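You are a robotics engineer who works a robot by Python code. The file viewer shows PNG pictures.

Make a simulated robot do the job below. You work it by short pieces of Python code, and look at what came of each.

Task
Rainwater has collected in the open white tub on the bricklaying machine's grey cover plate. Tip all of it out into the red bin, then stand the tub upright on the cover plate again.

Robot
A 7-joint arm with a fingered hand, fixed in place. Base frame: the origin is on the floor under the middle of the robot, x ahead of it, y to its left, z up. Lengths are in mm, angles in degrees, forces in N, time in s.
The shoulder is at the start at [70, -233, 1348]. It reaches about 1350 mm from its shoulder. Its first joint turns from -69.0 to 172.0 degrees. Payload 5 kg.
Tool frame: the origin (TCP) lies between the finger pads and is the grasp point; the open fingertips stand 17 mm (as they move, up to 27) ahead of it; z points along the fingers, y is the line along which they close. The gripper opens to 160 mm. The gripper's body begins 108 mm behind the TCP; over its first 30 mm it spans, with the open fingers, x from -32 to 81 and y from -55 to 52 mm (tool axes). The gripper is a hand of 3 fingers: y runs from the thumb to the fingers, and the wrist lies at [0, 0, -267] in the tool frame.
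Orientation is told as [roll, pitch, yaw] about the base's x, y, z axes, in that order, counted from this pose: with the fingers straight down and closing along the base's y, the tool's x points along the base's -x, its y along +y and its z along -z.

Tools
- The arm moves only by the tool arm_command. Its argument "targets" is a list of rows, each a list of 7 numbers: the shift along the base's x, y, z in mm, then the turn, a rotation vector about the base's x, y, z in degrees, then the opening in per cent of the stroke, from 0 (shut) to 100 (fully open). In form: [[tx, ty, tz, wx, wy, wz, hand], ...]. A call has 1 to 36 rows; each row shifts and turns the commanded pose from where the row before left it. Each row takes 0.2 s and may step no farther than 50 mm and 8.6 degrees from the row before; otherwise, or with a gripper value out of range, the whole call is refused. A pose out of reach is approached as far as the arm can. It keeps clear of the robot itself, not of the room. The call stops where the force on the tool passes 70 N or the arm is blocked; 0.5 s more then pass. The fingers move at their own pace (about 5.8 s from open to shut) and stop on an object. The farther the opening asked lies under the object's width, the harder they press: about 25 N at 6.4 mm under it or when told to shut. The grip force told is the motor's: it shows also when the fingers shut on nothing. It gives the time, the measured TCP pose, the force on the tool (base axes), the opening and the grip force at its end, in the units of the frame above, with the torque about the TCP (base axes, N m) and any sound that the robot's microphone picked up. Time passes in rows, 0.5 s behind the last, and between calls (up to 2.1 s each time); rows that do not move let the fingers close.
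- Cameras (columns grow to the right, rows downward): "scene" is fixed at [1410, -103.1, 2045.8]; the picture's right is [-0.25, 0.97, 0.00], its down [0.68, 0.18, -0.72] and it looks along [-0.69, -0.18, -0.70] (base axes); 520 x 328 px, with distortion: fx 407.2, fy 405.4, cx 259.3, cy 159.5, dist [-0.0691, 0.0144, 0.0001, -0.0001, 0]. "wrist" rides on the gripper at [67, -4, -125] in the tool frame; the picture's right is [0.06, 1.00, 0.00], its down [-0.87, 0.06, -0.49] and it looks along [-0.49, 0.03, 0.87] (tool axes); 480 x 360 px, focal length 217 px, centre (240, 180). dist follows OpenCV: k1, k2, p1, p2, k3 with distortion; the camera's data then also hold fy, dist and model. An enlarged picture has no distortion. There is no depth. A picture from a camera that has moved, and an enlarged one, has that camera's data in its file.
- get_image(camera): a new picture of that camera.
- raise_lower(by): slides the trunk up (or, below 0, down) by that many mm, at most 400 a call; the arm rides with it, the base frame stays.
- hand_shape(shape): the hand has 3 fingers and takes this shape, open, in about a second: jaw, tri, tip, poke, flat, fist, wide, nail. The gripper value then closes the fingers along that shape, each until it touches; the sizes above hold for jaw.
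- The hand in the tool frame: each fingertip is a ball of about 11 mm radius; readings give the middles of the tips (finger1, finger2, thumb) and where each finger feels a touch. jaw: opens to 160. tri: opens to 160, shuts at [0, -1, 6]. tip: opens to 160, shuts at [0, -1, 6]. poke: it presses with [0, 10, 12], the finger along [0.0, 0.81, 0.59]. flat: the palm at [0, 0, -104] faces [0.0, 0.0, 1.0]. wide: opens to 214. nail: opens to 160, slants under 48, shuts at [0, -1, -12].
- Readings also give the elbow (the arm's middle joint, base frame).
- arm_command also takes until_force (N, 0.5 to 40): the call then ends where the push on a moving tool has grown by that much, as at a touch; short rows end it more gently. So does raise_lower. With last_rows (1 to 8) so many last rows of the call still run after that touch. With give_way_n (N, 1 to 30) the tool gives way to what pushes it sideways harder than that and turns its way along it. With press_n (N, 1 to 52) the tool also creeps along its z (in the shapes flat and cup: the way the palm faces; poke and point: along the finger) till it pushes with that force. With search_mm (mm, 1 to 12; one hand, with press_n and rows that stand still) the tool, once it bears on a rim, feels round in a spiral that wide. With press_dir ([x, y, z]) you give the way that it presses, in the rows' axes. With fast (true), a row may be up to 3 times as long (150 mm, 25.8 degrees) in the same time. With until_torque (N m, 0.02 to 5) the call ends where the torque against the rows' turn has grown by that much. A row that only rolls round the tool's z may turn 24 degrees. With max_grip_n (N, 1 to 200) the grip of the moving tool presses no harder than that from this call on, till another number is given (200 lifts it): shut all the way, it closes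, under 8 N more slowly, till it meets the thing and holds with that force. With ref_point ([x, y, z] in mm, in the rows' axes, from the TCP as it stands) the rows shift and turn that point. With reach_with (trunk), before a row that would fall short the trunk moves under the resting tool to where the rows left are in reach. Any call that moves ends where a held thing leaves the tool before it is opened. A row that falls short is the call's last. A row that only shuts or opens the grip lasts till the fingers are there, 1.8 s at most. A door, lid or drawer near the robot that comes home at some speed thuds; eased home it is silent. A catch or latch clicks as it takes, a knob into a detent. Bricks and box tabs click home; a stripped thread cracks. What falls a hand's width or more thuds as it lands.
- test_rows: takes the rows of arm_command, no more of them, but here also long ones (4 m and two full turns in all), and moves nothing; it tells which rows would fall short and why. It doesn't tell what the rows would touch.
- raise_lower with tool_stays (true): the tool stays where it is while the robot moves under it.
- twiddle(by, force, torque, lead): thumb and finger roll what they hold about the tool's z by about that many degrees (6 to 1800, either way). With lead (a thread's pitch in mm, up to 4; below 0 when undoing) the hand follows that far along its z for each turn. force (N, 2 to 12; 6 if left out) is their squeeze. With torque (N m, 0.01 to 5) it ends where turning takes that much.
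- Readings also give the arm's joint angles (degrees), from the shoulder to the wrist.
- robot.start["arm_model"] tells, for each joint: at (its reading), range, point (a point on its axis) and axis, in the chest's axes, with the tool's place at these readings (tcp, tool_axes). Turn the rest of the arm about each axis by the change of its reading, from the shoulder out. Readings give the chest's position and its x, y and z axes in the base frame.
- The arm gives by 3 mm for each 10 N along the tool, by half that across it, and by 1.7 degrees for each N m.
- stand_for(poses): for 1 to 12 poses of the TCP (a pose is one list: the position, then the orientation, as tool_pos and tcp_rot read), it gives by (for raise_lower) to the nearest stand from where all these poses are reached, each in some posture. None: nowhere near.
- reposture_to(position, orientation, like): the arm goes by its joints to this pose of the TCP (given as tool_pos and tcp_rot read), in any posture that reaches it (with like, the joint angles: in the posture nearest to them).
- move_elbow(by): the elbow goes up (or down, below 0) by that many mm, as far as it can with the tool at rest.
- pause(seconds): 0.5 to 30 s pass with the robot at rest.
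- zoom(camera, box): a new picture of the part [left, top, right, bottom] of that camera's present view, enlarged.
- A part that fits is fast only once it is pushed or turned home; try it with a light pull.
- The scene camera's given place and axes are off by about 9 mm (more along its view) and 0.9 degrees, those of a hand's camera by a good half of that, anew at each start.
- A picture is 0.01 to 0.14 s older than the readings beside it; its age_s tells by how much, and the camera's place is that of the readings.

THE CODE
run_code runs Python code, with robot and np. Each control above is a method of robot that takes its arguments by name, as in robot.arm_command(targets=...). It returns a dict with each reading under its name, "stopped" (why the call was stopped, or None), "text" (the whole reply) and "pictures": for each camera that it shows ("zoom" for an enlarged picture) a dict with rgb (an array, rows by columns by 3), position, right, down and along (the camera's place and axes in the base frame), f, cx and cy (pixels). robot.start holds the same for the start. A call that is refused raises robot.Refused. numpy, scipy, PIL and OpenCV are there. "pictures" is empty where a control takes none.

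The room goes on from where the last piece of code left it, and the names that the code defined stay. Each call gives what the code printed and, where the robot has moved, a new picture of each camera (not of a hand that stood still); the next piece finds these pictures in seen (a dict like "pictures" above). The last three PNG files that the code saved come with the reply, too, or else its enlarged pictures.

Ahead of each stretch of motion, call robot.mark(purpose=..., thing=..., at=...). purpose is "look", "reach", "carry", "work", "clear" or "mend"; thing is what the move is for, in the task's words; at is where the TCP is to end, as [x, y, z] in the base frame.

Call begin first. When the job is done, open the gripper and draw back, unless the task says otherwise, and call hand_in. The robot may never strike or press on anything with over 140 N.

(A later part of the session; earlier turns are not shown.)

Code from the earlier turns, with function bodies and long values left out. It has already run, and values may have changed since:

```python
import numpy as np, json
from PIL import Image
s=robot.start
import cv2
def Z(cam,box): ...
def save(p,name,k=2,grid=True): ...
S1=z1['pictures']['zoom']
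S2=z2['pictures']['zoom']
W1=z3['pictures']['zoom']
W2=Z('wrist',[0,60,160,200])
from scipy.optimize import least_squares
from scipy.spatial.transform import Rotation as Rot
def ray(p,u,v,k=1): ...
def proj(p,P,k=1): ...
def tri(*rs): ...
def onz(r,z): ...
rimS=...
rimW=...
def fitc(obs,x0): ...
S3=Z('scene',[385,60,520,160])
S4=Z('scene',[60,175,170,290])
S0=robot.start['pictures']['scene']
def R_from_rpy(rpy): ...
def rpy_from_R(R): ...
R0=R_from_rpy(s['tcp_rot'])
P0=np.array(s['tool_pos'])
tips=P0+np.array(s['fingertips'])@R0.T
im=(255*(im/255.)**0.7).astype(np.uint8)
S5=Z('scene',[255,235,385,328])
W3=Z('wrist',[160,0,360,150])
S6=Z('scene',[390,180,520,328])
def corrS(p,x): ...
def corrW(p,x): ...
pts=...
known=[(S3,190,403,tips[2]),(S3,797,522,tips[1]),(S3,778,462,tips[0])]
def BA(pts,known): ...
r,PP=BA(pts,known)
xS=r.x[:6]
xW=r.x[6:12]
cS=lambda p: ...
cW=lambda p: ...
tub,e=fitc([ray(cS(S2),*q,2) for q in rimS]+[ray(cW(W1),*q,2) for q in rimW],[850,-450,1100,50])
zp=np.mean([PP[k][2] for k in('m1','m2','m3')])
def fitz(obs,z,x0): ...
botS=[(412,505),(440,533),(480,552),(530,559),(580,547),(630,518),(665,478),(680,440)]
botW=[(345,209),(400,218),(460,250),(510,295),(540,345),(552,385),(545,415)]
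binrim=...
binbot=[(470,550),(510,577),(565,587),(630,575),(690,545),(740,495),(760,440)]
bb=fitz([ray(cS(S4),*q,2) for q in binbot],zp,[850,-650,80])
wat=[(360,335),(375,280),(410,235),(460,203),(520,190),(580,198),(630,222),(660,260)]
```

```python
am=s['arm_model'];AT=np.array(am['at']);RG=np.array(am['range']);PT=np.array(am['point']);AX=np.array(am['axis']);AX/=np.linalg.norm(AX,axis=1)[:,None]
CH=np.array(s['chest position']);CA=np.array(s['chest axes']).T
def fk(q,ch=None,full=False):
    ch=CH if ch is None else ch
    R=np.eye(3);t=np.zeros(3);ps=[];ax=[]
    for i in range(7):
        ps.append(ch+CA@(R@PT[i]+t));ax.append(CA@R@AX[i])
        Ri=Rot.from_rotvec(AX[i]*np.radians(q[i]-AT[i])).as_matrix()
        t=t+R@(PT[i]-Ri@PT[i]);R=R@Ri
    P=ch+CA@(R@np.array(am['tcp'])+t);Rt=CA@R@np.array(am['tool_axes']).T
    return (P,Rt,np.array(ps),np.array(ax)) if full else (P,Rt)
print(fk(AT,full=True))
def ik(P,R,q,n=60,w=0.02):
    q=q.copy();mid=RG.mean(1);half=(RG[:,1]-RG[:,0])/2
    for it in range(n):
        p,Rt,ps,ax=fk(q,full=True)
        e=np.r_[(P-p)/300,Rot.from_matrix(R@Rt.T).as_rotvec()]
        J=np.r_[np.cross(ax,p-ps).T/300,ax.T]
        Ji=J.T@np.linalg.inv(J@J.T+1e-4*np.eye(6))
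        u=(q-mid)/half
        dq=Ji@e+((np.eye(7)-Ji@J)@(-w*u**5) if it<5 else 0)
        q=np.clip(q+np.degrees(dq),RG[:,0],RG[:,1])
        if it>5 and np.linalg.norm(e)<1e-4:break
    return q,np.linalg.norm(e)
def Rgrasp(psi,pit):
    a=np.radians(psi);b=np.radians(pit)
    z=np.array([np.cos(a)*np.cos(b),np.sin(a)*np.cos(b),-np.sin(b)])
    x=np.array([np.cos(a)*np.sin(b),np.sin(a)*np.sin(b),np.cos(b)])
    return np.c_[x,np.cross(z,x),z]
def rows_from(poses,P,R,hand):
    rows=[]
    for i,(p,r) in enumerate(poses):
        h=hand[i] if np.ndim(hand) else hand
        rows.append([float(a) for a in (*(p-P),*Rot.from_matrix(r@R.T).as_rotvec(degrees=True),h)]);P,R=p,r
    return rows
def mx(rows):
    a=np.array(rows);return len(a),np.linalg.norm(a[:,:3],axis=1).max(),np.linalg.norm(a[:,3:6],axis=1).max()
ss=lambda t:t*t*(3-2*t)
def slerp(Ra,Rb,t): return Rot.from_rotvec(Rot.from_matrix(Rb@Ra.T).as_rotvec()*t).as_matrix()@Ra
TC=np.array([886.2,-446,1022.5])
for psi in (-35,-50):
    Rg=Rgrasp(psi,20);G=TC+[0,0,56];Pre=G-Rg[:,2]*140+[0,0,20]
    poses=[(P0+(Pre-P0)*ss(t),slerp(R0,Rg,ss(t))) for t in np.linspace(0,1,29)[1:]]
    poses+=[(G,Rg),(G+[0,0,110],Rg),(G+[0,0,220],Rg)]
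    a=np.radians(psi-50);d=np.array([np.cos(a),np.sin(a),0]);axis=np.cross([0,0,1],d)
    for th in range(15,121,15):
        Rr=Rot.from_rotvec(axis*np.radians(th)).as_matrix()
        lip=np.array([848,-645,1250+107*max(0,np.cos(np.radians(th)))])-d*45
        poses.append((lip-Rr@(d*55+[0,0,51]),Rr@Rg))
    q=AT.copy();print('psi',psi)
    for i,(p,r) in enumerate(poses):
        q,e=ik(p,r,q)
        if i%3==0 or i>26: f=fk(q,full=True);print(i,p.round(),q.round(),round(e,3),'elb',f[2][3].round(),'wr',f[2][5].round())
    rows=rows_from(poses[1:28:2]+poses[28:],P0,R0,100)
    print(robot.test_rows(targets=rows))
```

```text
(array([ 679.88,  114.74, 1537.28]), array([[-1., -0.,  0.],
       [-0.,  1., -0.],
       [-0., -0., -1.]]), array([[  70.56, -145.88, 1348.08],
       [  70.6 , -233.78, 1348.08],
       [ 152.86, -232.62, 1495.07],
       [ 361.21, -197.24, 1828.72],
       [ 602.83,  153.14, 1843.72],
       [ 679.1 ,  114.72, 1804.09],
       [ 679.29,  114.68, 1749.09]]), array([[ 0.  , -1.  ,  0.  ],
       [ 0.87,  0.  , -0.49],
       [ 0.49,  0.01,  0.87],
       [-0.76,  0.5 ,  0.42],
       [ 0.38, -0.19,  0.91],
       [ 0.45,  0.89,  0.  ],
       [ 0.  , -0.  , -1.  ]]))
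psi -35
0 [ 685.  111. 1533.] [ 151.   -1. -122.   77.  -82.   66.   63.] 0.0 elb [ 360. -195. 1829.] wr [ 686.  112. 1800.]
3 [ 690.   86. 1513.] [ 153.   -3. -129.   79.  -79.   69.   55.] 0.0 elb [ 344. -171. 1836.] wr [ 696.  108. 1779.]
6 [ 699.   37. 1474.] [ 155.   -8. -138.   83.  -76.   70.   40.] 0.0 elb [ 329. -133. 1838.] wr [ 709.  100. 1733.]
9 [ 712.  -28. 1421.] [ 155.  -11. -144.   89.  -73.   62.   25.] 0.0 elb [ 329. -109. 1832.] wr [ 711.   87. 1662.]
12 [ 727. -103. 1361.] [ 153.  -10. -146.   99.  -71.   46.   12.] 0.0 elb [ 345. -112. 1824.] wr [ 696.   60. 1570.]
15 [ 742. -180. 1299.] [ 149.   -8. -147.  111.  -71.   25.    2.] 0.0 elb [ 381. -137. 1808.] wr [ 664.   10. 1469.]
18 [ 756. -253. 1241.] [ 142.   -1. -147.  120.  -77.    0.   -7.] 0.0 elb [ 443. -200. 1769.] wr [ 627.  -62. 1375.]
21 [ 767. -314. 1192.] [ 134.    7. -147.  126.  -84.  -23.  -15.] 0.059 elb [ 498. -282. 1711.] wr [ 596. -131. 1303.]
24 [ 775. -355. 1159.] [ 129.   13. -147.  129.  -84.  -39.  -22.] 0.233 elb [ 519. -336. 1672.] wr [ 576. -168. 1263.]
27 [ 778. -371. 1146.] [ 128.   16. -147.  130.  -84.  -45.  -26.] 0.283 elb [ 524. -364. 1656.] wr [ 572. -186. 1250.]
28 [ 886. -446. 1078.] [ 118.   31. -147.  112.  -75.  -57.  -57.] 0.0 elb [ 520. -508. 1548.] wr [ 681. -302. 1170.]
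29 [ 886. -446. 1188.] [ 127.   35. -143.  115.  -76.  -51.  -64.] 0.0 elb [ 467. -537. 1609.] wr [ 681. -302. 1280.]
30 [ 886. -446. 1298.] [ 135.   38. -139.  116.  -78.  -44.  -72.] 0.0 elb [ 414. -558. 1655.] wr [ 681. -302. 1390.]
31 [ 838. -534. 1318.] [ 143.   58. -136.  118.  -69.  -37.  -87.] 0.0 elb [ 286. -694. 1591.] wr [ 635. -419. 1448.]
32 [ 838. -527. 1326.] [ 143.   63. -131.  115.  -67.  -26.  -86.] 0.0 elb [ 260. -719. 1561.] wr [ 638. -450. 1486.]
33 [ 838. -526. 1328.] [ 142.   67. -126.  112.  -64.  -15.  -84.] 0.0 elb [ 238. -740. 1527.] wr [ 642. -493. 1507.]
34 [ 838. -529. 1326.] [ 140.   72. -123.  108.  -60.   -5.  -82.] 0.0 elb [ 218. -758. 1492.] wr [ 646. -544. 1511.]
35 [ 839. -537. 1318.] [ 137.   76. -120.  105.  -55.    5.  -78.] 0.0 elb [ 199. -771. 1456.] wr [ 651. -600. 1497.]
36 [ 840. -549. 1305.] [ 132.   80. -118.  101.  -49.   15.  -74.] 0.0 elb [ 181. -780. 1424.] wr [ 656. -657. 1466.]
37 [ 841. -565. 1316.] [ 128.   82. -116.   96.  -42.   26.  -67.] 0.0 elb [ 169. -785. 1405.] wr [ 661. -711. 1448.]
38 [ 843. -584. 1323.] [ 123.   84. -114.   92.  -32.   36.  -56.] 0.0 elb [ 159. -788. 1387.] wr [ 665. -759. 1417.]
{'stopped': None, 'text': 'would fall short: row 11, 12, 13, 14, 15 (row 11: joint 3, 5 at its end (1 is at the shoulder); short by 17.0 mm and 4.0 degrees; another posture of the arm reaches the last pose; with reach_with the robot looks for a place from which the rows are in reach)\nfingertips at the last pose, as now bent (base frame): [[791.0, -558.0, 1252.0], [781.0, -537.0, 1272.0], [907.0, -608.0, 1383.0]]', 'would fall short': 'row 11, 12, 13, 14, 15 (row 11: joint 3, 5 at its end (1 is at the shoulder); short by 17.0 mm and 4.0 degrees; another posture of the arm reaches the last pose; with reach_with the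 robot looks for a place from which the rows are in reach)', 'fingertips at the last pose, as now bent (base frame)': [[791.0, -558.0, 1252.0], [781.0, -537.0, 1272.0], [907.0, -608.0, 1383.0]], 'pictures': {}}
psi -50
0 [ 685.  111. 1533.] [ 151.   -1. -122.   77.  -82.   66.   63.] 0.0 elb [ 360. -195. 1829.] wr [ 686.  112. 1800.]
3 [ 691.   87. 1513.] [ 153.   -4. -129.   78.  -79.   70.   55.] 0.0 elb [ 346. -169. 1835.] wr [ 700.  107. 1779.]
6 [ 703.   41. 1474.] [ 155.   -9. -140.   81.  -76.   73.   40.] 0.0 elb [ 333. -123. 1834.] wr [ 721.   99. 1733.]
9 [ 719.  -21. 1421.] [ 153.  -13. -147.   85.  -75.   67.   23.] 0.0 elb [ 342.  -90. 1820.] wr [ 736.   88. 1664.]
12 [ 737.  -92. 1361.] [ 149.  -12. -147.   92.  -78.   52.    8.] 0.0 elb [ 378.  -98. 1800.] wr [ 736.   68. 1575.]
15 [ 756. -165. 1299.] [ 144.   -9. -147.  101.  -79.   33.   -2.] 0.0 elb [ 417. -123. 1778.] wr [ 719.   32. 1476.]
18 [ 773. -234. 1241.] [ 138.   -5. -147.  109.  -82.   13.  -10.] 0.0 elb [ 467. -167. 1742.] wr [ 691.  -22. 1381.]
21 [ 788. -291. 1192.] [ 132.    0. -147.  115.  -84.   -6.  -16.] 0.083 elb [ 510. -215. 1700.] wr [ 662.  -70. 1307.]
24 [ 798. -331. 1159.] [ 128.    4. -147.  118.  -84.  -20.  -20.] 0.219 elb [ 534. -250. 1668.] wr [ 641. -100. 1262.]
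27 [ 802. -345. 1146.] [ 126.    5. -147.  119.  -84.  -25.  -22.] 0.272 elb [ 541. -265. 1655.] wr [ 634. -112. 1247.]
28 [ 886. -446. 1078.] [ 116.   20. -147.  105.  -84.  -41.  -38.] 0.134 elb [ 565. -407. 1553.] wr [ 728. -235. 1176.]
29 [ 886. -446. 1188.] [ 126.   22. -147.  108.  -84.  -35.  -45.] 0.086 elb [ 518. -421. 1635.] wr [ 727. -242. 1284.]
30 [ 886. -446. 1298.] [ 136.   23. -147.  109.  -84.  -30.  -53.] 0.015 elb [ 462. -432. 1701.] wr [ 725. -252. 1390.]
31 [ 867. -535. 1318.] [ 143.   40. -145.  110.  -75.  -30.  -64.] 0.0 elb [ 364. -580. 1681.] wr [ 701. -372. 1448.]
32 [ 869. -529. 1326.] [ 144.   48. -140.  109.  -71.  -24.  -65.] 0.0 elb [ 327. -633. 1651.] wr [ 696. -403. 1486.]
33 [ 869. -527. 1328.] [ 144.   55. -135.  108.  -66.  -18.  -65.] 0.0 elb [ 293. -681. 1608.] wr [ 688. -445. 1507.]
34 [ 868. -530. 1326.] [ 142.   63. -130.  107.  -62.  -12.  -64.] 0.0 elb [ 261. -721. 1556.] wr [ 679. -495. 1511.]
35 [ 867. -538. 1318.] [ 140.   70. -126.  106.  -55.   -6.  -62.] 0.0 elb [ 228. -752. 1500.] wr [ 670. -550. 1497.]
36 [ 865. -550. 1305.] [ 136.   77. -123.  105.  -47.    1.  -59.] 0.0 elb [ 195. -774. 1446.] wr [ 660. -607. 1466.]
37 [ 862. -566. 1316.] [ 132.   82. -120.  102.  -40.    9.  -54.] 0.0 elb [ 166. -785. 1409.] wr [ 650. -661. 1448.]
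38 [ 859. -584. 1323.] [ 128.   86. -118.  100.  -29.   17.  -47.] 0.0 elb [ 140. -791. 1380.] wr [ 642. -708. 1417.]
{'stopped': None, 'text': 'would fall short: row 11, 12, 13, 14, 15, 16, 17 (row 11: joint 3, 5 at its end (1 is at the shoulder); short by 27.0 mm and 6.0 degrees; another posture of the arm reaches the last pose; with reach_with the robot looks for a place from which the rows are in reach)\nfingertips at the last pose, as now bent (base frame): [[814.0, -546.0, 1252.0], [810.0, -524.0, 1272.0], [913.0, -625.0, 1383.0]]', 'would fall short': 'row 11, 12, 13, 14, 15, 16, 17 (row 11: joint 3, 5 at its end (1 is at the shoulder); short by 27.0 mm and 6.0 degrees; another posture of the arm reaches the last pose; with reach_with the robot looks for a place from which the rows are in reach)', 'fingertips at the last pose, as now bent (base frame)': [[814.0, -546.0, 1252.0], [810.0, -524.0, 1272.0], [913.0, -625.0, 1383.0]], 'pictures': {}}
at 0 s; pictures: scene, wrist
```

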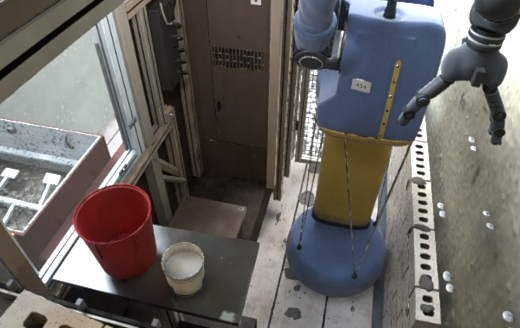

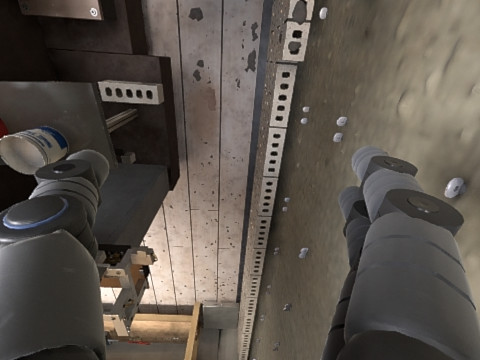

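```python
def ony(r,y):
    o,d=r;return o+d*(y-o[1])/d[1]
C0=cS(S0)
print('rail far end',onz(ray(C0,400,455,3),1030),'rail near',onz(ray(C0,135,850,3),1030))
for q in [(430,440),(350,30),(510,330),(450,20),(330,50),(0,290),(380,0),(0,680),(130,880),(530,70),(550,215),(490,660)]:
    print(q,ony(ray(C0,*q,3),-830),ony(ray(C0,*q,3),-300))
for q in [(820,565),(835,600),(600,530),(770,722),(900,485),(740,622),(565,590)]:
    print(q,onz(ray(C0,*q,3),200),onz(ray(C0,*q,3),400),onz(ray(C0,*q,3),600))
Wc=cW(W2)
print('deck corner',tri(ray(cS(S5),82,585,2),ray(cW(W3),0,268,2)))
rng=np.random.default_rng(0)
def sols(P,R,n=80):
    out=[]
    for i in range(n):
        q,e=ik(P,R,rng.uniform(RG[:,0],RG[:,1]),n=50)
        if e<1e-3: out.append(q)
    return sorted(out,key=lambda q:q[0])
Rg=Rgrasp(-45,20)
for q in sols(G,Rg): print(q.round(),fk(q,full=True)[2][3].round())
```

```text
rail far end [ 436.03 -838.34 1030.  ] rail near [1000.46 -828.9  1030.  ]
(430, 440) [ 378.6  -830.   1007.44] [1132.66 -300.   1771.27]
(350, 30) [ 338.78 -830.   1537.27] [1122.09 -300.   1911.84]
(510, 330) [ 122.86 -830.    999.94] [1064.81 -300.   1769.28]
(450, 20) [ 133.5  -830.   1464.02] [1067.63 -300.   1892.4 ]
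(330, 50) [ 380.75 -830.   1533.95] [1133.23 -300.   1910.95]
(0, 290) [ 846.44 -830.   1556.12] [1256.78 -300.   1916.84]
(380, 0) [ 272.2  -830.   1542.64] [1104.43 -300.   1913.26]
(0, 680) [1009.06 -830.   1300.85] [1299.92 -300.   1849.11]
(130, 880) [1020.5  -830.   1008.29] [1302.95 -300.   1771.5 ]
(530, 70) [ -58.6  -830.   1314.67] [1016.67 -300.   1852.78]
(550, 215) [ -57.4  -830.   1084.81] [1016.99 -300.   1791.8 ]
(490, 660) [ 373.11 -830.    544.1 ] [1131.2  -300.   1648.35]
(820, 565) [-259.52 -439.55  200.  ] [ -79.3  -403.71  400.  ] [ 100.93 -367.88  600.  ]
(835, 600) [-174.28 -389.56  200.  ] [  -3.28 -359.14  400.  ] [ 167.71 -328.72  600.  ]
(600, 530) [-243.16 -911.42  200.  ] [ -64.71 -824.49  400.  ] [ 113.75 -737.57  600.  ]
(770, 722) [ 142.47 -441.61  200.  ] [ 279.17 -405.55  400.  ] [ 415.87 -369.5   600.  ]
(900, 485) [-535.02 -322.29  200.  ] [-324.96 -299.16  400.  ] [-114.9  -276.02  600.  ]
(740, 622) [ -72.8  -557.81  200.  ] [  87.21 -509.17  400.  ] [ 247.22 -460.53  600.  ]
(565, 590) [ -66.36 -921.2   200.  ] [  92.95 -833.22  400.  ] [ 252.26 -745.23  600.  ]
deck corner (array([ 642.3 , -309.58,  343.38]), [1.3, 1.3])
[ 29. -12.   5. 109.  68. -37.  37.] [ 367. -124.  882.]
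[ 29.   4. -11. 108.  84. -46.  43.] [ 374. -266.  875.]
[ 29. -15.   9. 110.  64. -35.  36.] [368. -92. 892.]
[ 31. -23.  17. 110.  56. -32.  32.] [372. -24. 921.]
[ 31. -23.  17. 110.  56. -32.  32.] [372. -24. 921.]
[ 31. -23.  17. 110.  56. -32.  32.] [372. -24. 921.]
[ 31. -23.  17. 110.  56. -32.  32.] [372. -24. 921.]
[  36.   30.  -17.  108.  -84. -110. -137.] [ 388. -504.  969.]
[  36.   30.  -18.  108.  -83. -109. -137.] [ 387. -506.  971.]
[  47.   50.  -50.  112.  -26. -100. -164.] [ 368. -645. 1104.]
[  51.   52.  -58.  112.  -13. -100. -172.] [ 370. -658. 1132.]
[  51.   52.  -58.  112.  -13. -100. -172.] [ 370. -658. 1132.]
[  51.   52.  -58.  112.  -13. -100. -172.] [ 370. -658. 1132.]
[  51.   52.  -58.  112.  -13. -100. -172.] [ 370. -658. 1132.]
[  51.   52.  -58.  112.  -13. -100. -172.] [ 370. -658. 1132.]
[  51.   52.  -58.  112.  -13. -100. -172.] [ 370. -658. 1132.]
[  51.   52.  -58.  112.  -13. -100. -172.] [ 370. -658. 1132.]
[  51.   52.  -58.  112.  -13. -100. -172.] [ 370. -658. 1132.]
[  51.   52.  -58.  112.  -13. -100. -172.] [ 370. -659. 1132.]
[  51.   52.  -58.  112.  -13. -100. -172.] [ 370. -659. 1132.]
[  51.   52.  -58.  112.  -13. -100. -172.] [ 370. -659. 1132.]
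[  62.   55.  -77.  112.   15. -100.  172.] [ 387. -672. 1191.]
[  62.   55.  -77.  112.   15. -100.  172.] [ 387. -672. 1191.]
[  62.   55.  -77.  112.   15. -100.  172.] [ 387. -672. 1191.]
[  62.   55.  -77.  112.   15. -100.  172.] [ 387. -672. 1191.]
[  62.   55.  -77.  112.   15. -100.  172.] [ 387. -672. 1191.]
[  62.   55.  -77.  112.   15. -100.  172.] [ 387. -672. 1191.]
[  62.   55.  -77.  112.   15. -100.  172.] [ 387. -672. 1191.]
[  62.   55.  -77.  112.   15. -100.  172.] [ 387. -672. 1191.]
[  62.   55.  -78.  112.   16. -100.  172.] [ 387. -672. 1192.]
[  65.   55.  -82.  112.   21. -100.  168.] [ 392. -673. 1204.]
[  69.   55.  -88.  112.   29. -100.  164.] [ 401. -672. 1221.]
[  69.   55.  -89.  112.   30. -100.  163.] [ 402. -671. 1224.]
[  70.   55.  -90.  112.   32. -100.  162.] [ 405. -671. 1228.]
[  78.   53. -103.  111.   49. -102.  153.] [ 427. -661. 1267.]
[  79.   53. -105.  111.   51. -102.  152.] [ 430. -660. 1271.]
[  86.   50. -115.  110.   64. -104.  146.] [ 452. -645. 1305.]
[  87.   50. -117.  110.   65. -105.  145.] [ 455. -643. 1309.]
[  87.   50. -117.  109.   66. -105.  145.] [ 457. -641. 1312.]
[  89.   49. -121.  109.   70. -106.  143.] [ 465. -634. 1325.]
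[  91.   48. -123.  109.   73. -106.  142.] [ 470. -630. 1333.]
[  92.   47. -125.  109.   75. -107.  141.] [ 475. -625. 1340.]
[  93.   47. -126.  108.   76. -107.  141.] [ 478. -622. 1344.]
[  94.   46. -129.  108.   79. -108.  140.] [ 483. -617. 1352.]
[  96.   45. -132.  108.   82. -109.  139.] [ 491. -608. 1365.]
at 0 s; pictures: none, as the robot has not moved
```

```python
BC=np.array([847.6,-644.8,1220.])
def rz(a): return Rot.from_euler('z',a,degrees=True).as_matrix()
def dirv(a): return np.array([np.cos(np.radians(a)),np.sin(np.radians(a)),0])
for psi,pit,off,yaw in ((-20,25,60,-25),(-28,25,60,-20),(-28,30,60,-20)):
    Rg=Rgrasp(psi,pit);G=TC+[0,0,56];Pre=G-dirv(psi)*100+[0,0,80]
    poses=[(P0+(Pre-P0)*ss(t),slerp(R0,Rg,ss(t))) for t in np.linspace(0,1,29)[1:]]
    poses+=[((G+Pre)/2,Rg),(G,Rg),(G+[0,0,110],rz(yaw/2)@Rg),(G+[0,0,220],rz(yaw)@Rg)]
    d=dirv(psi-off+yaw);axis=np.cross([0,0,1],d)
    for th in range(15,121,15):
        Rr=Rot.from_rotvec(axis*np.radians(th)).as_matrix()
        lip=BC+[0,0,30+107*max(0,np.cos(np.radians(th)))]-d*15
        poses.append((lip-Rr@(d*55+[0,0,51]),Rr@rz(yaw)@Rg))
    q=AT.copy();print('psi',psi,pit)
    for i,(p,r) in enumerate(poses):
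        q,e=ik(p,r,q,w=0.005)
        if i%6==0 or i>26: f=fk(q,full=True);print(i,p.round(),q.round(),round(e,3),'elb',f[2][3].round(),'wr',f[2][5].round())
    rows=rows_from(poses[1:28:2]+poses[28:],P0,R0,100)
    print(robot.test_rows(targets=rows)['text'])
```

```text
psi -20 25
0 [ 685.  111. 1533.] [ 151.   -1. -121.   77.  -83.   65.   62.] 0.0 elb [ 363. -196. 1828.] wr [ 686.  112. 1800.]
6 [ 702.   31. 1475.] [ 154.   -5. -134.   83.  -79.   65.   38.] 0.0 elb [ 339. -158. 1837.] wr [ 701.   94. 1735.]
12 [ 733. -122. 1366.] [ 155.   -5. -144.  104.  -68.   38.   11.] 0.0 elb [ 334. -162. 1840.] wr [ 673.   30. 1578.]
18 [ 766. -284. 1250.] [ 145.    9. -147.  126.  -72.  -13.  -18.] 0.0 elb [ 419. -305. 1784.] wr [ 601. -132. 1395.]
24 [ 789. -395. 1171.] [ 134.   39. -147.  131.  -68.  -54.  -68.] 0.0 elb [ 415. -575. 1634.] wr [ 567. -301. 1286.]
27 [ 792. -412. 1158.] [ 133.   48. -146.  131.  -59.  -58.  -87.] 0.0 elb [ 381. -635. 1592.] wr [ 565. -329. 1271.]
28 [ 839. -429. 1118.] [ 127.   50. -145.  124.  -47.  -59. -101.] 0.0 elb [ 389. -652. 1549.] wr [ 612. -346. 1231.]
29 [ 886. -446. 1078.] [ 122.   50. -146.  117.  -35.  -58. -112.] 0.0 elb [ 406. -652. 1520.] wr [ 659. -363. 1191.]
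30 [ 886. -446. 1188.] [ 120.   46. -127.  115.  -79.  -52.  -79.] 0.0 elb [ 437. -618. 1535.] wr [ 682. -316. 1301.]
31 [ 886. -446. 1298.] [ 135.   32. -139.  110.  -84.  -32.  -64.] 0.0 elb [ 440. -508. 1672.] wr [ 715. -275. 1411.]
32 [ 869. -566. 1318.] [ 142.   52. -138.  110.  -72.  -32.  -79.] 0.0 elb [ 321. -659. 1618.] wr [ 689. -427. 1459.]
33 [ 870. -560. 1326.] [ 143.   58. -134.  109.  -67.  -26.  -78.] 0.0 elb [ 287. -695. 1587.] wr [ 681. -459. 1484.]
34 [ 871. -558. 1328.] [ 142.   64. -131.  109.  -61.  -21.  -76.] 0.0 elb [ 254. -728. 1546.] wr [ 670. -498. 1494.]
35 [ 870. -561. 1326.] [ 141.   71. -128.  108.  -54.  -15.  -73.] 0.0 elb [ 220. -755. 1498.] wr [ 658. -543. 1487.]
36 [ 868. -569. 1318.] [ 139.   78. -126.  108.  -46.  -10.  -70.] 0.0 elb [ 187. -775. 1448.] wr [ 646. -590. 1464.]
37 [ 865. -581. 1305.] [ 136.   83. -125.  107.  -36.   -4.  -66.] 0.0 elb [ 153. -788. 1402.] wr [ 633. -636. 1426.]
38 [ 861. -596. 1316.] [ 134.   88. -125.  105.  -27.    3.  -59.] 0.0 elb [ 125. -794. 1371.] wr [ 622. -678. 1404.]
39 [ 856. -614. 1323.] [ 131.   91. -126.  104.  -16.    9.  -50.] 0.0 elb [ 103. -796. 1347.] wr [ 613. -713. 1372.]
every row is in reach
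fingertips at the last pose, as now bent (base frame): [[830.0, -571.0, 1246.0], [825.0, -549.0, 1265.0], [893.0, -660.0, 1392.0]]
psi -28 25
0 [ 685.  111. 1533.] [ 151.   -1. -121.   77.  -83.   65.   62.] 0.0 elb [ 363. -196. 1828.] wr [ 686.  112. 1800.]
6 [ 702.   33. 1475.] [ 154.   -6. -135.   82.  -79.   66.   38.] 0.0 elb [ 341. -153. 1835.] wr [ 707.   94. 1735.]
12 [ 735. -116. 1366.] [ 154.   -7. -145.  101.  -69.   42.   11.] 0.0 elb [ 342. -145. 1833.] wr [ 691.   37. 1581.]
18 [ 770. -274. 1250.] [ 144.    6. -147.  122.  -74.   -6.  -15.] 0.0 elb [ 428. -269. 1781.] wr [ 627. -106. 1398.]
24 [ 794. -383. 1171.] [ 132.   29. -147.  129.  -79.  -46.  -48.] 0.0 elb [ 465. -487. 1659.] wr [ 588. -259. 1286.]
27 [ 798. -399. 1158.] [ 131.   34. -147.  129.  -75.  -52.  -59.] 0.0 elb [ 452. -533. 1634.] wr [ 584. -285. 1271.]
28 [ 842. -423. 1118.] [ 126.   38. -146.  122.  -67.  -55.  -71.] 0.0 elb [ 458. -563. 1589.] wr [ 629. -309. 1231.]
29 [ 886. -446. 1078.] [ 121.   40. -146.  115.  -56.  -57.  -83.] 0.0 elb [ 464. -582. 1551.] wr [ 673. -332. 1191.]
30 [ 886. -446. 1188.] [ 125.   37. -137.  113.  -80.  -46.  -66.] 0.0 elb [ 464. -555. 1591.] wr [ 696. -297. 1301.]
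31 [ 886. -446. 1298.] [ 135.   29. -142.  109.  -84.  -29.  -61.] 0.0 elb [ 447. -481. 1686.] wr [ 724. -266. 1411.]
32 [ 873. -567. 1318.] [ 142.   48. -142.  108.  -72.  -31.  -74.] 0.0 elb [ 334. -636. 1641.] wr [ 701. -419. 1459.]
33 [ 875. -561. 1326.] [ 144.   55. -138.  108.  -67.  -26.  -73.] 0.0 elb [ 298. -677. 1610.] wr [ 691. -450. 1484.]
34 [ 875. -559. 1328.] [ 144.   62. -134.  108.  -61.  -21.  -71.] 0.0 elb [ 263. -715. 1568.] wr [ 678. -489. 1494.]
35 [ 874. -562. 1326.] [ 143.   69. -132.  108.  -54.  -17.  -69.] 0.0 elb [ 228. -747. 1516.] wr [ 664. -533. 1487.]
36 [ 872. -570. 1318.] [ 141.   76. -129.  108.  -46.  -12.  -66.] 0.0 elb [ 192. -772. 1461.] wr [ 649. -579. 1464.]
37 [ 868. -582. 1305.] [ 138.   82. -128.  108.  -36.   -7.  -63.] 0.0 elb [ 157. -787. 1409.] wr [ 634. -625. 1426.]
38 [ 863. -597. 1316.] [ 136.   87. -127.  107.  -27.   -1.  -57.] 0.0 elb [ 127. -793. 1373.] wr [ 621. -666. 1404.]
39 [ 857. -615. 1323.] [ 134.   91. -128.  105.  -16.    4.  -50.] 0.0 elb [ 102. -796. 1346.] wr [ 609. -700. 1372.]
every row is in reach
fingertips at the last pose, as now bent (base frame): [[834.0, -571.0, 1246.0], [830.0, -548.0, 1265.0], [892.0, -663.0, 1392.0]]
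psi -28 30
0 [ 685.  111. 1533.] [ 151.   -1. -121.   77.  -83.   65.   62.] 0.0 elb [ 363. -196. 1827.] wr [ 686.  111. 1800.]
6 [ 702.   33. 1475.] [ 153.   -4. -134.   83.  -79.   66.   38.] 0.0 elb [ 343. -163. 1835.] wr [ 706.   89. 1736.]
12 [ 735. -116. 1366.] [ 154.   -5. -144.  101.  -68.   43.   10.] 0.0 elb [ 343. -164. 1836.] wr [ 693.   27. 1588.]
18 [ 770. -274. 1250.] [ 145.    8. -147.  121.  -70.   -3.  -19.] 0.0 elb [ 417. -291. 1788.] wr [ 633. -116. 1414.]
24 [ 794. -383. 1171.] [ 135.   31. -147.  128.  -72.  -41.  -56.] 0.0 elb [ 443. -506. 1670.] wr [ 597. -265. 1307.]
27 [ 798. -399. 1158.] [ 133.   36. -147.  128.  -70.  -46.  -66.] 0.0 elb [ 430. -550. 1644.] wr [ 594. -291. 1292.]
28 [ 842. -423. 1118.] [ 128.   39. -146.  121.  -63.  -49.  -76.] 0.0 elb [ 442. -573. 1600.] wr [ 638. -314. 1252.]
29 [ 886. -446. 1078.] [ 123.   41. -146.  114.  -54.  -50.  -86.] 0.0 elb [ 453. -587. 1562.] wr [ 682. -337. 1212.]
30 [ 886. -446. 1188.] [ 128.   38. -139.  112.  -75.  -39.  -71.] 0.0 elb [ 451. -557. 1609.] wr [ 704. -304. 1322.]
31 [ 886. -446. 1298.] [ 135.   32. -138.  107.  -84.  -26.  -66.] 0.0 elb [ 439. -507. 1674.] wr [ 732. -274. 1432.]
32 [ 873. -567. 1318.] [ 141.   51. -137.  107.  -73.  -26.  -79.] 0.0 elb [ 327. -652. 1623.] wr [ 706. -432. 1477.]
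33 [ 875. -561. 1326.] [ 142.   57. -133.  106.  -68.  -21.  -77.] 0.0 elb [ 292. -691. 1590.] wr [ 695. -467. 1499.]
34 [ 875. -559. 1328.] [ 142.   64. -130.  106.  -61.  -16.  -75.] 0.0 elb [ 257. -726. 1547.] wr [ 681. -509. 1505.]
35 [ 874. -562. 1326.] [ 141.   71. -127.  106.  -54.  -11.  -73.] 0.0 elb [ 222. -755. 1496.] wr [ 666. -555. 1492.]
36 [ 872. -570. 1318.] [ 138.   78. -125.  106.  -45.   -7.  -70.] 0.0 elb [ 186. -776. 1444.] wr [ 651. -602. 1464.]
37 [ 868. -582. 1305.] [ 134.   84. -124.  106.  -34.   -1.  -66.] 0.0 elb [ 151. -789. 1397.] wr [ 636. -647. 1421.]
38 [ 863. -597. 1316.] [ 132.   88. -124.  105.  -24.    5.  -59.] 0.0 elb [ 123. -794. 1366.] wr [ 624. -686. 1393.]
39 [ 857. -615. 1323.] [ 129.   91. -126.  104.  -11.   10.  -50.] 0.0 elb [ 101. -796. 1344.] wr [ 614. -718. 1357.]
every row is in reach
fingertips at the last pose, as now bent (base frame): [[835.0, -570.0, 1246.0], [829.0, -548.0, 1266.0], [892.0, -663.0, 1393.0]]
at 0 s; pictures: scene, wrist
```

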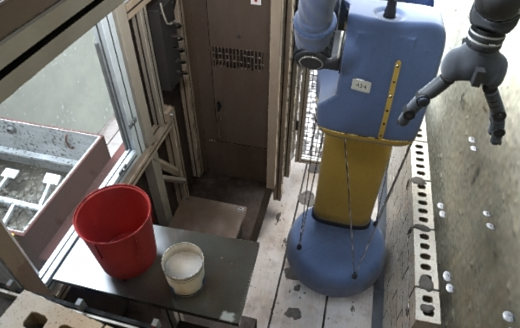

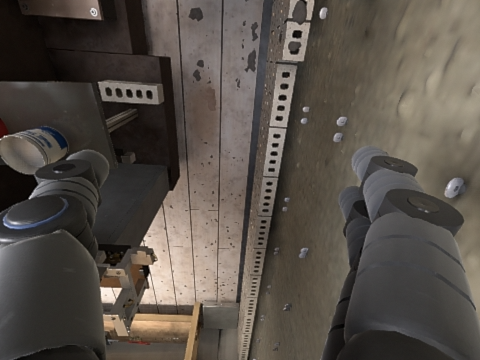

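```python
S7=Z('scene',[0,0,200,125]);S8=Z('scene',[90,0,190,62]);S9=Z('scene',[0,200,130,328])
def saveg(p,name,k=2,g=0.7):
    im=cv2.resize(p['rgb'],None,fx=k,fy=k,interpolation=cv2.INTER_CUBIC)
    Image.fromarray((255*(im/255.)**g).astype(np.uint8)).save(name)
saveg(S7,'a.png');saveg(S8,'b.png');saveg(S9,'c.png')
```

```text
at 0 s; pictures: a.png, b.png, c.png
```

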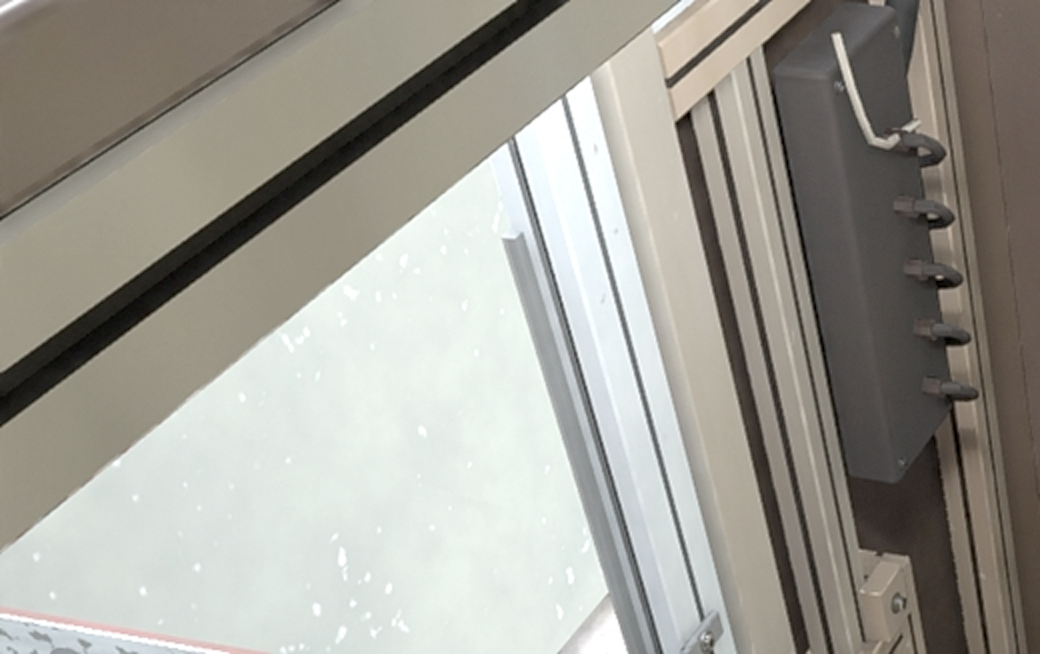

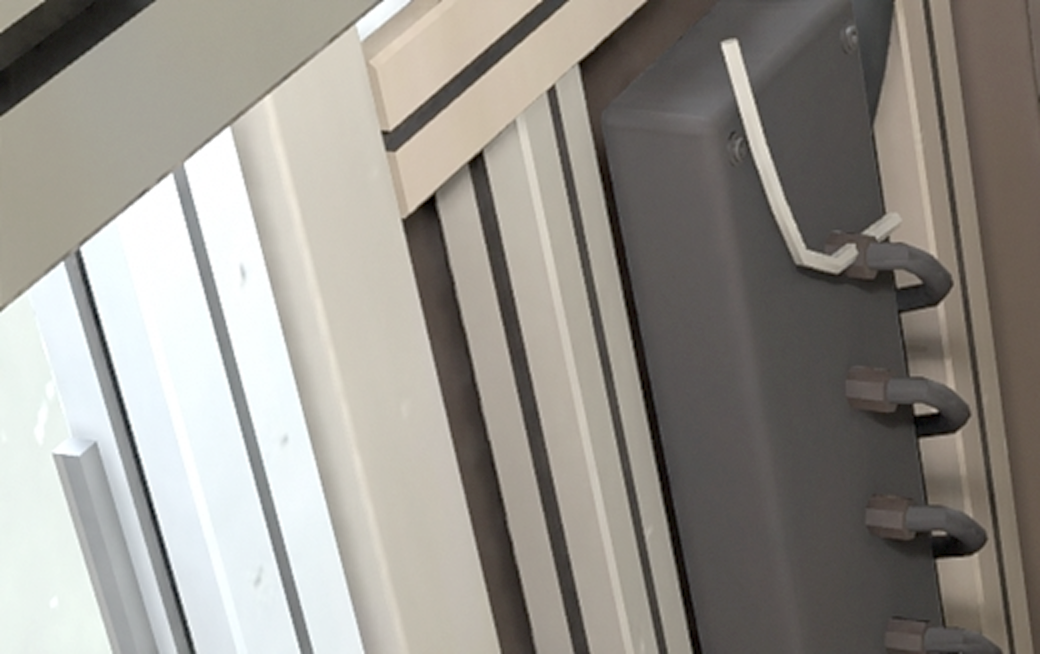

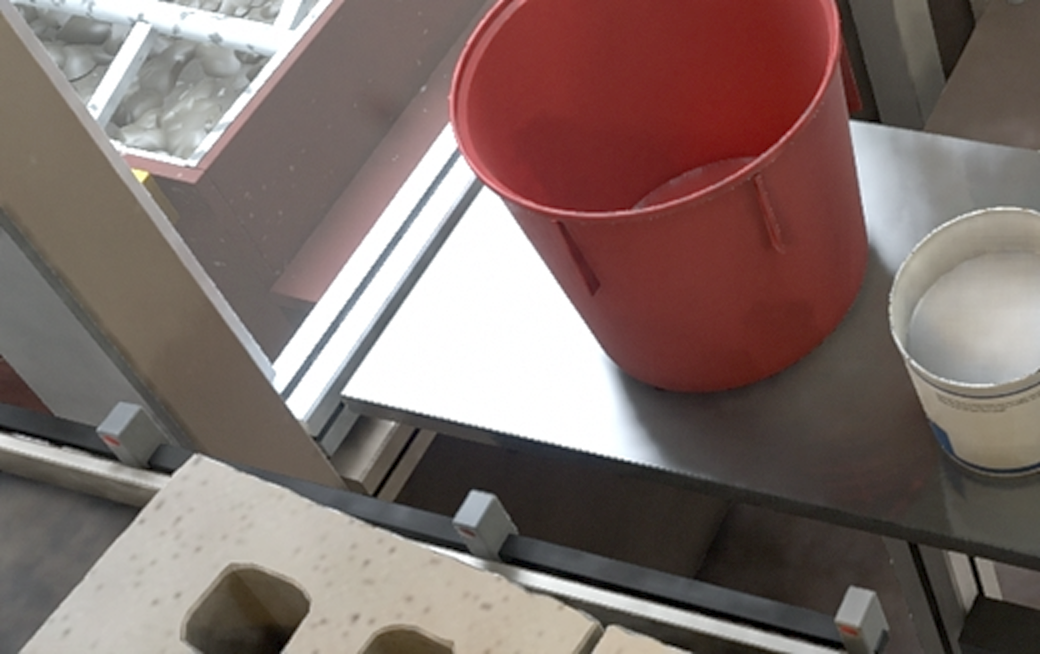

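```python
for y in (-330,-365,-400,-450):
    print(y,[ony(ray(cS(S7),*q,2),y).round() for q in [(0,550),(650,28),(0,410),(530,5),(0,250),(370,0)]])
print([ony(ray(cS(S8),*q,2),-830).round() for q in [(380,62),(392,141),(405,218)]])
CH0=np.array(s['chest position'])
def pourpose(th,Rg,psi,off,haz,lipxy,lipz,lipoff):
    d=dirv(psi-off);Rr=Rot.from_rotvec(np.cross([0,0,1],d)*np.radians(th)).as_matrix()
    z=(Rr@Rg)[:,2];Y=rz(haz-np.degrees(np.arctan2(z[1],z[0])))
    return np.r_[lipxy,lipz]-Y@Rr@(d*55+lipoff),Y@Rr@Rg,Y@d
for dz,psi,pit,off,h0,h1 in ((-150,-30,22,60,-50,-55),(-150,-30,22,60,-45,-45),(-200,-33,22,60,-50,-65)):
    CH=CH0+[0,0,dz];Ps=P0+[0,0,dz]
    Rg=Rgrasp(psi,pit);G=TC+[0,0,56];Pre=G-dirv(psi)*105+[0,0,75]
    poses=[(Ps+(Pre-Ps)*ss(t),slerp(R0,Rg,ss(t))) for t in np.linspace(0,1,29)[1:]]
    poses+=[((G+Pre)/2,Rg),(G,Rg),(G+[0,0,110],Rg),(G+[0,0,220],rz((h0-psi)/2)@Rg)]
    for th in range(15,121,15):
        poses.append(pourpose(th,Rg,psi,off,h0+(h1-h0)*th/120,BC[:2]+[8,12],1250+107*max(0,np.cos(np.radians(th))),np.array([0,0,51]))[:2])
    q=AT.copy();print('psi',psi,pit)
    for i,(p,r) in enumerate(poses):
        q,e=ik(p,r,q,w=0.005)
        if i%6==0 or i>26: f=fk(q,full=True);print(i,p.round(),q.round(),round(e,3),'elb',f[2][3].round(),'wr',f[2][5].round())
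CH=CH0
```

```text
-330 [array([1238., -330., 1892.]), array([1063., -330., 1892.]), array([1228., -330., 1907.]), array([1098., -330., 1910.]), array([1218., -330., 1924.]), array([1137., -330., 1925.])]
-365 [array([1212., -365., 1868.]), array([1009., -365., 1868.]), array([1201., -365., 1885.]), array([1049., -365., 1888.]), array([1188., -365., 1905.]), array([1094., -365., 1906.])]
-400 [array([1185., -400., 1843.]), array([ 955., -400., 1843.]), array([1173., -400., 1863.]), array([1000., -400., 1866.]), array([1158., -400., 1885.]), array([1052., -400., 1886.])]
-450 [array([1148., -450., 1808.]), array([ 878., -450., 1808.]), array([1133., -450., 1831.]), array([ 931., -450., 1835.]), array([1116., -450., 1857.]), array([ 991., -450., 1859.])]
[array([ 280., -830., 1527.]), array([ 283., -830., 1504.]), array([ 286., -830., 1480.])]
psi -30 22
0 [ 685.  111. 1383.] [ 151.   -1. -121.   77.  -83.   65.   62.] 0.0 elb [ 363. -195. 1678.] wr [ 686.  112. 1650.]
6 [ 702.   33. 1348.] [ 156.   -9. -139.   80.  -81.   71.   33.] 0.0 elb [ 324. -125. 1689.] wr [ 708.   97. 1607.]
12 [ 734. -113. 1281.] [ 157.   -9. -147.   96.  -73.   48.    3.] 0.0 elb [ 313. -121. 1694.] wr [ 693.   46. 1492.]
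18 [ 768. -270. 1210.] [ 153.    4. -147.  119.  -74.    3.  -22.] 0.0 elb [ 354. -254. 1684.] wr [ 627.  -92. 1349.]
24 [ 792. -377. 1161.] [ 146.   27. -147.  129.  -77.  -35.  -53.] 0.0 elb [ 381. -468. 1605.] wr [ 585. -243. 1264.]
27 [ 795. -394. 1154.] [ 145.   32. -147.  130.  -76.  -40.  -61.] 0.0 elb [ 373. -512. 1583.] wr [ 581. -270. 1253.]
28 [ 841. -420. 1116.] [ 140.   35. -147.  124.  -71.  -45.  -69.] 0.0 elb [ 398. -541. 1538.] wr [ 627. -296. 1216.]
29 [ 886. -446. 1078.] [ 135.   38. -147.  118.  -65.  -48.  -78.] 0.0 elb [ 416. -564. 1496.] wr [ 672. -322. 1178.]
30 [ 886. -446. 1188.] [ 143.   40. -144.  116.  -67.  -40.  -84.] 0.0 elb [ 363. -574. 1538.] wr [ 672. -322. 1288.]
31 [ 886. -446. 1298.] [ 147.   33. -140.  109.  -79.  -28.  -78.] 0.0 elb [ 357. -519. 1590.] wr [ 697. -287. 1398.]
32 [ 886. -574. 1318.] [ 148.   38. -141.   97.  -81.  -21.  -72.] 0.0 elb [ 339. -564. 1567.] wr [ 737. -393. 1447.]
33 [ 899. -574. 1326.] [ 146.   38. -138.   92.  -82.  -16.  -60.] 0.0 elb [ 350. -561. 1561.] wr [ 760. -401. 1474.]
34 [ 911. -582. 1328.] [ 144.   38. -136.   87.  -83.  -14.  -45.] 0.0 elb [ 361. -561. 1552.] wr [ 778. -413. 1487.]
35 [ 917. -596. 1326.] [ 143.   39. -134.   86.  -83.  -15.  -27.] 0.0 elb [ 367. -568. 1541.] wr [ 786. -425. 1483.]
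36 [ 915. -611. 1318.] [ 142.   41. -134.   87.  -84.  -20.   -8.] 0.0 elb [ 365. -580. 1529.] wr [ 781. -432. 1463.]
37 [ 906. -623. 1305.] [ 142.   42. -135.   92.  -84.  -27.   12.] 0.0 elb [ 360. -593. 1521.] wr [ 766. -432. 1429.]
38 [ 891. -630. 1316.] [ 144.   42. -140.   96.  -84.  -33.   32.] 0.0 elb [ 349. -589. 1535.] wr [ 745. -427. 1410.]
39 [ 872. -633. 1323.] [ 147.   39. -147.  101.  -84.  -39.   53.] 0.017 elb [ 343. -570. 1557.] wr [ 723. -417. 1382.]
psi -30 22
0 [ 685.  111. 1383.] [ 151.   -1. -121.   77.  -83.   65.   62.] 0.0 elb [ 363. -195. 1678.] wr [ 686.  112. 1650.]
6 [ 702.   33. 1348.] [ 156.   -9. -139.   80.  -81.   71.   33.] 0.0 elb [ 324. -125. 1689.] wr [ 708.   97. 1607.]
12 [ 734. -113. 1281.] [ 157.   -9. -147.   96.  -73.   48.    3.] 0.0 elb [ 313. -121. 1694.] wr [ 693.   46. 1492.]
18 [ 768. -270. 1210.] [ 153.    4. -147.  119.  -74.    3.  -22.] 0.0 elb [ 354. -254. 1684.] wr [ 627.  -92. 1349.]
24 [ 792. -377. 1161.] [ 146.   27. -147.  129.  -77.  -35.  -53.] 0.0 elb [ 381. -468. 1605.] wr [ 585. -243. 1264.]
27 [ 795. -394. 1154.] [ 145.   32. -147.  130.  -76.  -40.  -61.] 0.0 elb [ 373. -512. 1583.] wr [ 581. -270. 1253.]
28 [ 841. -420. 1116.] [ 140.   35. -147.  124.  -71.  -45.  -69.] 0.0 elb [ 398. -541. 1538.] wr [ 627. -296. 1216.]
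29 [ 886. -446. 1078.] [ 135.   38. -147.  118.  -65.  -48.  -78.] 0.0 elb [ 416. -564. 1496.] wr [ 672. -322. 1178.]
30 [ 886. -446. 1188.] [ 143.   40. -144.  116.  -67.  -40.  -84.] 0.0 elb [ 363. -574. 1538.] wr [ 672. -322. 1288.]
31 [ 886. -446. 1298.] [ 148.   35. -140.  110.  -76.  -29.  -81.] 0.0 elb [ 347. -532. 1587.] wr [ 690. -295. 1398.]
32 [ 880. -571. 1318.] [ 150.   42. -141.  101.  -77.  -22.  -77.] 0.0 elb [ 314. -592. 1558.] wr [ 715. -406. 1447.]
33 [ 892. -570. 1326.] [ 148.   42. -137.   96.  -79.  -17.  -64.] 0.0 elb [ 325. -589. 1553.] wr [ 736. -413. 1474.]
34 [ 904. -576. 1328.] [ 146.   42. -135.   92.  -79.  -15.  -50.] 0.0 elb [ 335. -590. 1544.] wr [ 752. -424. 1487.]
35 [ 912. -588. 1326.] [ 145.   43. -133.   90.  -79.  -17.  -33.] 0.0 elb [ 340. -599. 1531.] wr [ 759. -436. 1483.]
36 [ 912. -603. 1318.] [ 144.   45. -132.   92.  -79.  -22.  -15.] 0.0 elb [ 337. -614. 1516.] wr [ 753. -445. 1463.]
37 [ 904. -615. 1305.] [ 143.   48. -132.   96.  -79.  -30.    3.] 0.0 elb [ 329. -634. 1498.] wr [ 736. -448. 1429.]
38 [ 890. -624. 1316.] [ 144.   50. -133.  101.  -80.  -38.   20.] 0.0 elb [ 316. -649. 1488.] wr [ 713. -448. 1410.]
39 [ 872. -630. 1323.] [ 144.   53. -134.  106.  -81.  -48.   36.] 0.0 elb [ 306. -663. 1476.] wr [ 688. -446. 1380.]
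psi -33 22
0 [ 685.  111. 1334.] [ 151.   -1. -121.   77.  -83.   65.   62.] 0.0 elb [ 363. -195. 1628.] wr [ 686.  112. 1600.]
6 [ 702.   34. 1306.] [ 156.  -10. -141.   78.  -81.   73.   31.] 0.0 elb [ 319. -114. 1639.] wr [ 710.   96. 1565.]
12 [ 735. -111. 1254.] [ 157.  -10. -147.   93.  -78.   50.   -1.] 0.0 elb [ 315. -118. 1642.] wr [ 701.   48. 1465.]
18 [ 771. -267. 1198.] [ 155.    3. -147.  116.  -75.    7.  -25.] 0.0 elb [ 336. -245. 1644.] wr [ 638.  -83. 1338.]
24 [ 795. -373. 1159.] [ 151.   24. -147.  127.  -76.  -28.  -54.] 0.0 elb [ 355. -444. 1586.] wr [ 595. -229. 1263.]
27 [ 798. -389. 1154.] [ 150.   29. -147.  128.  -76.  -33.  -62.] 0.0 elb [ 350. -485. 1567.] wr [ 591. -254. 1253.]
28 [ 842. -417. 1116.] [ 144.   32. -147.  122.  -73.  -38.  -67.] 0.0 elb [ 381. -516. 1524.] wr [ 635. -283. 1216.]
29 [ 886. -446. 1078.] [ 139.   35. -147.  116.  -68.  -42.  -74.] 0.0 elb [ 405. -540. 1482.] wr [ 679. -311. 1178.]
30 [ 886. -446. 1188.] [ 147.   37. -144.  114.  -70.  -34.  -82.] 0.0 elb [ 351. -550. 1519.] wr [ 679. -311. 1288.]
31 [ 886. -446. 1298.] [ 151.   31. -141.  106.  -79.  -23.  -80.] 0.0 elb [ 339. -501. 1564.] wr [ 701. -282. 1398.]
32 [ 887. -574. 1318.] [ 150.   36. -142.   93.  -81.  -17.  -74.] 0.0 elb [ 330. -543. 1541.] wr [ 743. -390. 1447.]
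33 [ 901. -576. 1326.] [ 148.   35. -139.   86.  -83.  -12.  -61.] 0.0 elb [ 349. -533. 1535.] wr [ 770. -397. 1474.]
34 [ 914. -586. 1328.] [ 146.   34. -138.   81.  -84.   -9.  -46.] 0.0 elb [ 365. -525. 1530.] wr [ 793. -408. 1487.]
35 [ 920. -601. 1326.] [ 145.   33. -139.   79.  -84.  -10.  -27.] 0.0 elb [ 373. -522. 1526.] wr [ 804. -420. 1483.]
36 [ 917. -618. 1318.] [ 145.   34. -141.   80.  -84.  -13.   -6.] 0.0 elb [ 373. -526. 1522.] wr [ 803. -425. 1463.]
37 [ 906. -629. 1305.] [ 145.   34. -144.   85.  -84.  -18.   16.] 0.0 elb [ 370. -526. 1524.] wr [ 793. -422. 1429.]
38 [ 891. -635. 1316.] [ 147.   32. -147.   89.  -84.  -23.   36.] 0.059 elb [ 365. -514. 1538.] wr [ 779. -406. 1414.]
39 [ 872. -636. 1323.] [ 147.   30. -147.   93.  -84.  -29.   57.] 0.256 elb [ 366. -498. 1548.] wr [ 766. -368. 1399.]
at 0 s; pictures: none, as the robot has not moved
```

```python
psi,pit,off=-28,23,60
Rg=Rgrasp(psi,pit);G=TC+[0,0,56];Pre=G-dirv(psi)*105+[0,0,80]
robot.mark(purpose='reach',thing='white tub',at=[float(a) for a in G])
r=robot.raise_lower(by=-150);print(r['text'])
Pc=np.array(r['tool_pos']);Rc=R_from_rpy(r['tcp_rot']);CH=np.array(r['chest position'])
app=[(Pc+(Pre-Pc)*np.array([ss(t),ss(t),ss(t)**2]),slerp(Rc,Rg,ss(t))) for t in np.linspace(0,1,31)[1:]]
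poses=app[1::2]+[((G+Pre)/2,Rg),(G,Rg),(G+[0,0,110],Rg),(G+[0,0,220],rz(-8)@Rg)]
for th in range(15,121,15):
    poses.append(pourpose(th,Rg,psi,off,-45,BC[:2]+[8,12],1250+107*max(0,np.cos(np.radians(th))),np.array([0,0,51]))[:2])
print(robot.test_rows(targets=rows_from(poses,Pc,Rc,100))['text'])
print(mx(rows_from(app,Pc,Rc,100)))
```

```text
t: 2.4
tool_pos: [685.6, 113.3, 1384.9]
tcp_rot: [0.1, 0.2, 0.0]
contact_force: [-0.2, -0.9, -0.2]
wrist_torque: [0.03, 0.01, -0.02]
gripper_width: 159.7
grasp_force: 0.0
shape: jaw
fingertips: [[14.9, 90.1, 7.0], [-15.0, 90.1, 6.8], [-0.2, -92.1, 5.4]]
joint angles: [150.7, -0.4, -120.2, 76.7, -83.8, 65.0, 63.1]
elbow: [359.4, -197.2, 1678.9]
trunk travel left (down, up): [-588.0, 352.0]
chest position: [4.8, -1.6, 1197.5]
chest axes: [[1.0, 0.0, -0.0036], [0.0, 1.0, 0.0012], [0.0036, -0.0012, 1.0]]
every row is in reach
fingertips at the last pose, as now bent (base frame): [[897.0, -590.0, 1245.0], [916.0, -576.0, 1264.0], [842.0, -684.0, 1392.0]]
(30, np.float64(28.829268066545037), np.float64(7.825923945012167))
at 2 s; pictures: scene, wrist
```

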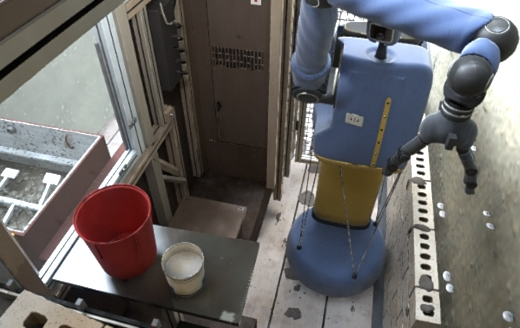

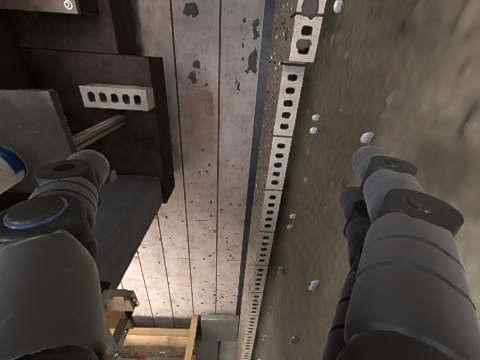

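```python
r=robot.arm_command(targets=rows_from(app,Pc,Rc,86));print(r['text'])
Pc,Rc=app[-1];print(Pc,rpy_from_R(Rc))
```

```text
t: 9.4
tool_pos: [791.8, -395.2, 1160.7]
tcp_rot: [0.2, 66.9, 152.1]
contact_force: [-1.0, 0.3, -0.4]
wrist_torque: [0.02, -0.01, 0.02]
gripper_width: 136.0
grasp_force: 0.0
shape: jaw
fingertips: [[15.1, 79.2, 6.2], [-14.2, 79.0, 6.4], [0.3, -80.8, 5.2]]
joint angles: [147.8, 33.9, -146.4, 130.9, -73.4, -38.8, -66.0]
elbow: [354.8, -531.8, 1586.0]
joints allow a turn about the tool's z of: [240.0, -100.0]
trunk travel left (down, up): [-588.0, 352.0]
chest position: [3.4, -5.1, 1196.3]
chest axes: [[1.0, 0.0, -0.0034], [0.0, 1.0, 0.0039], [0.0034, -0.0039, 1.0]]
[ 793.49 -396.71 1158.5 ] [  0.  67. 152.]
at 9 s; pictures: scene, wrist
```

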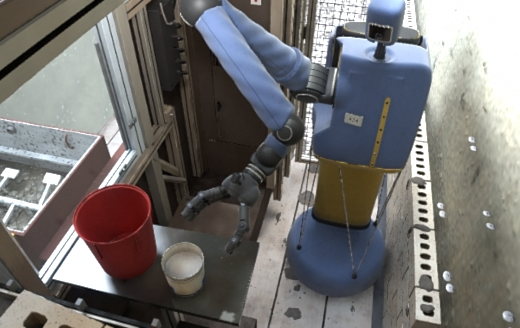

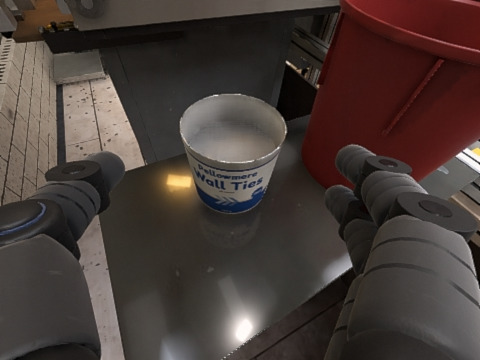

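```python
rPre=r
W4=Z('wrist',[150,80,320,225]);W5=Z('wrist',[270,0,480,200]);W6=seen['wrist'];S10=Z('scene',[165,175,285,265])
def circ(c,r,n=90):
    t=np.linspace(0,2*np.pi,n);return np.c_[c[0]+r*np.cos(t),c[1]+r*np.sin(t),np.full(n,c[2])]
def overlay(p,pc,name,sets,k=2,g=0.75):
    im=cv2.resize(p['rgb'],None,fx=k,fy=k,interpolation=cv2.INTER_CUBIC);im=(255*(im/255.)**g).astype(np.uint8)
    for P in sets:
        P=P[(P-pc['position'])@pc['along']>10]
        if len(P):
            for q in proj(pc,P,k): cv2.circle(im,(int(round(q[0])),int(round(q[1]))),1,(0,255,0),-1)
    Image.fromarray(im).save(name)
sets=[circ(tub[:3],tub[3]),circ(TC,48.3),circ(BC,101.8),circ([BC[0],BC[1],1022.5],82)]
overlay(W4,cW(W4),'a.png',sets);overlay(W5,cW(W5),'b.png',sets)
tips2=np.array(r['tool_pos'])+np.array(r['fingertips'])@R_from_rpy(r['tcp_rot']).T
t=np.linspace(0,6.28,30)
overlay(S10,cS(S10),'c.png',[tp+11*(np.outer(np.cos(t),S10['right'])+np.outer(np.sin(t),S10['down'])) for tp in tips2])
```

```text
at 9 s; pictures: a.png, b.png, c.png
```

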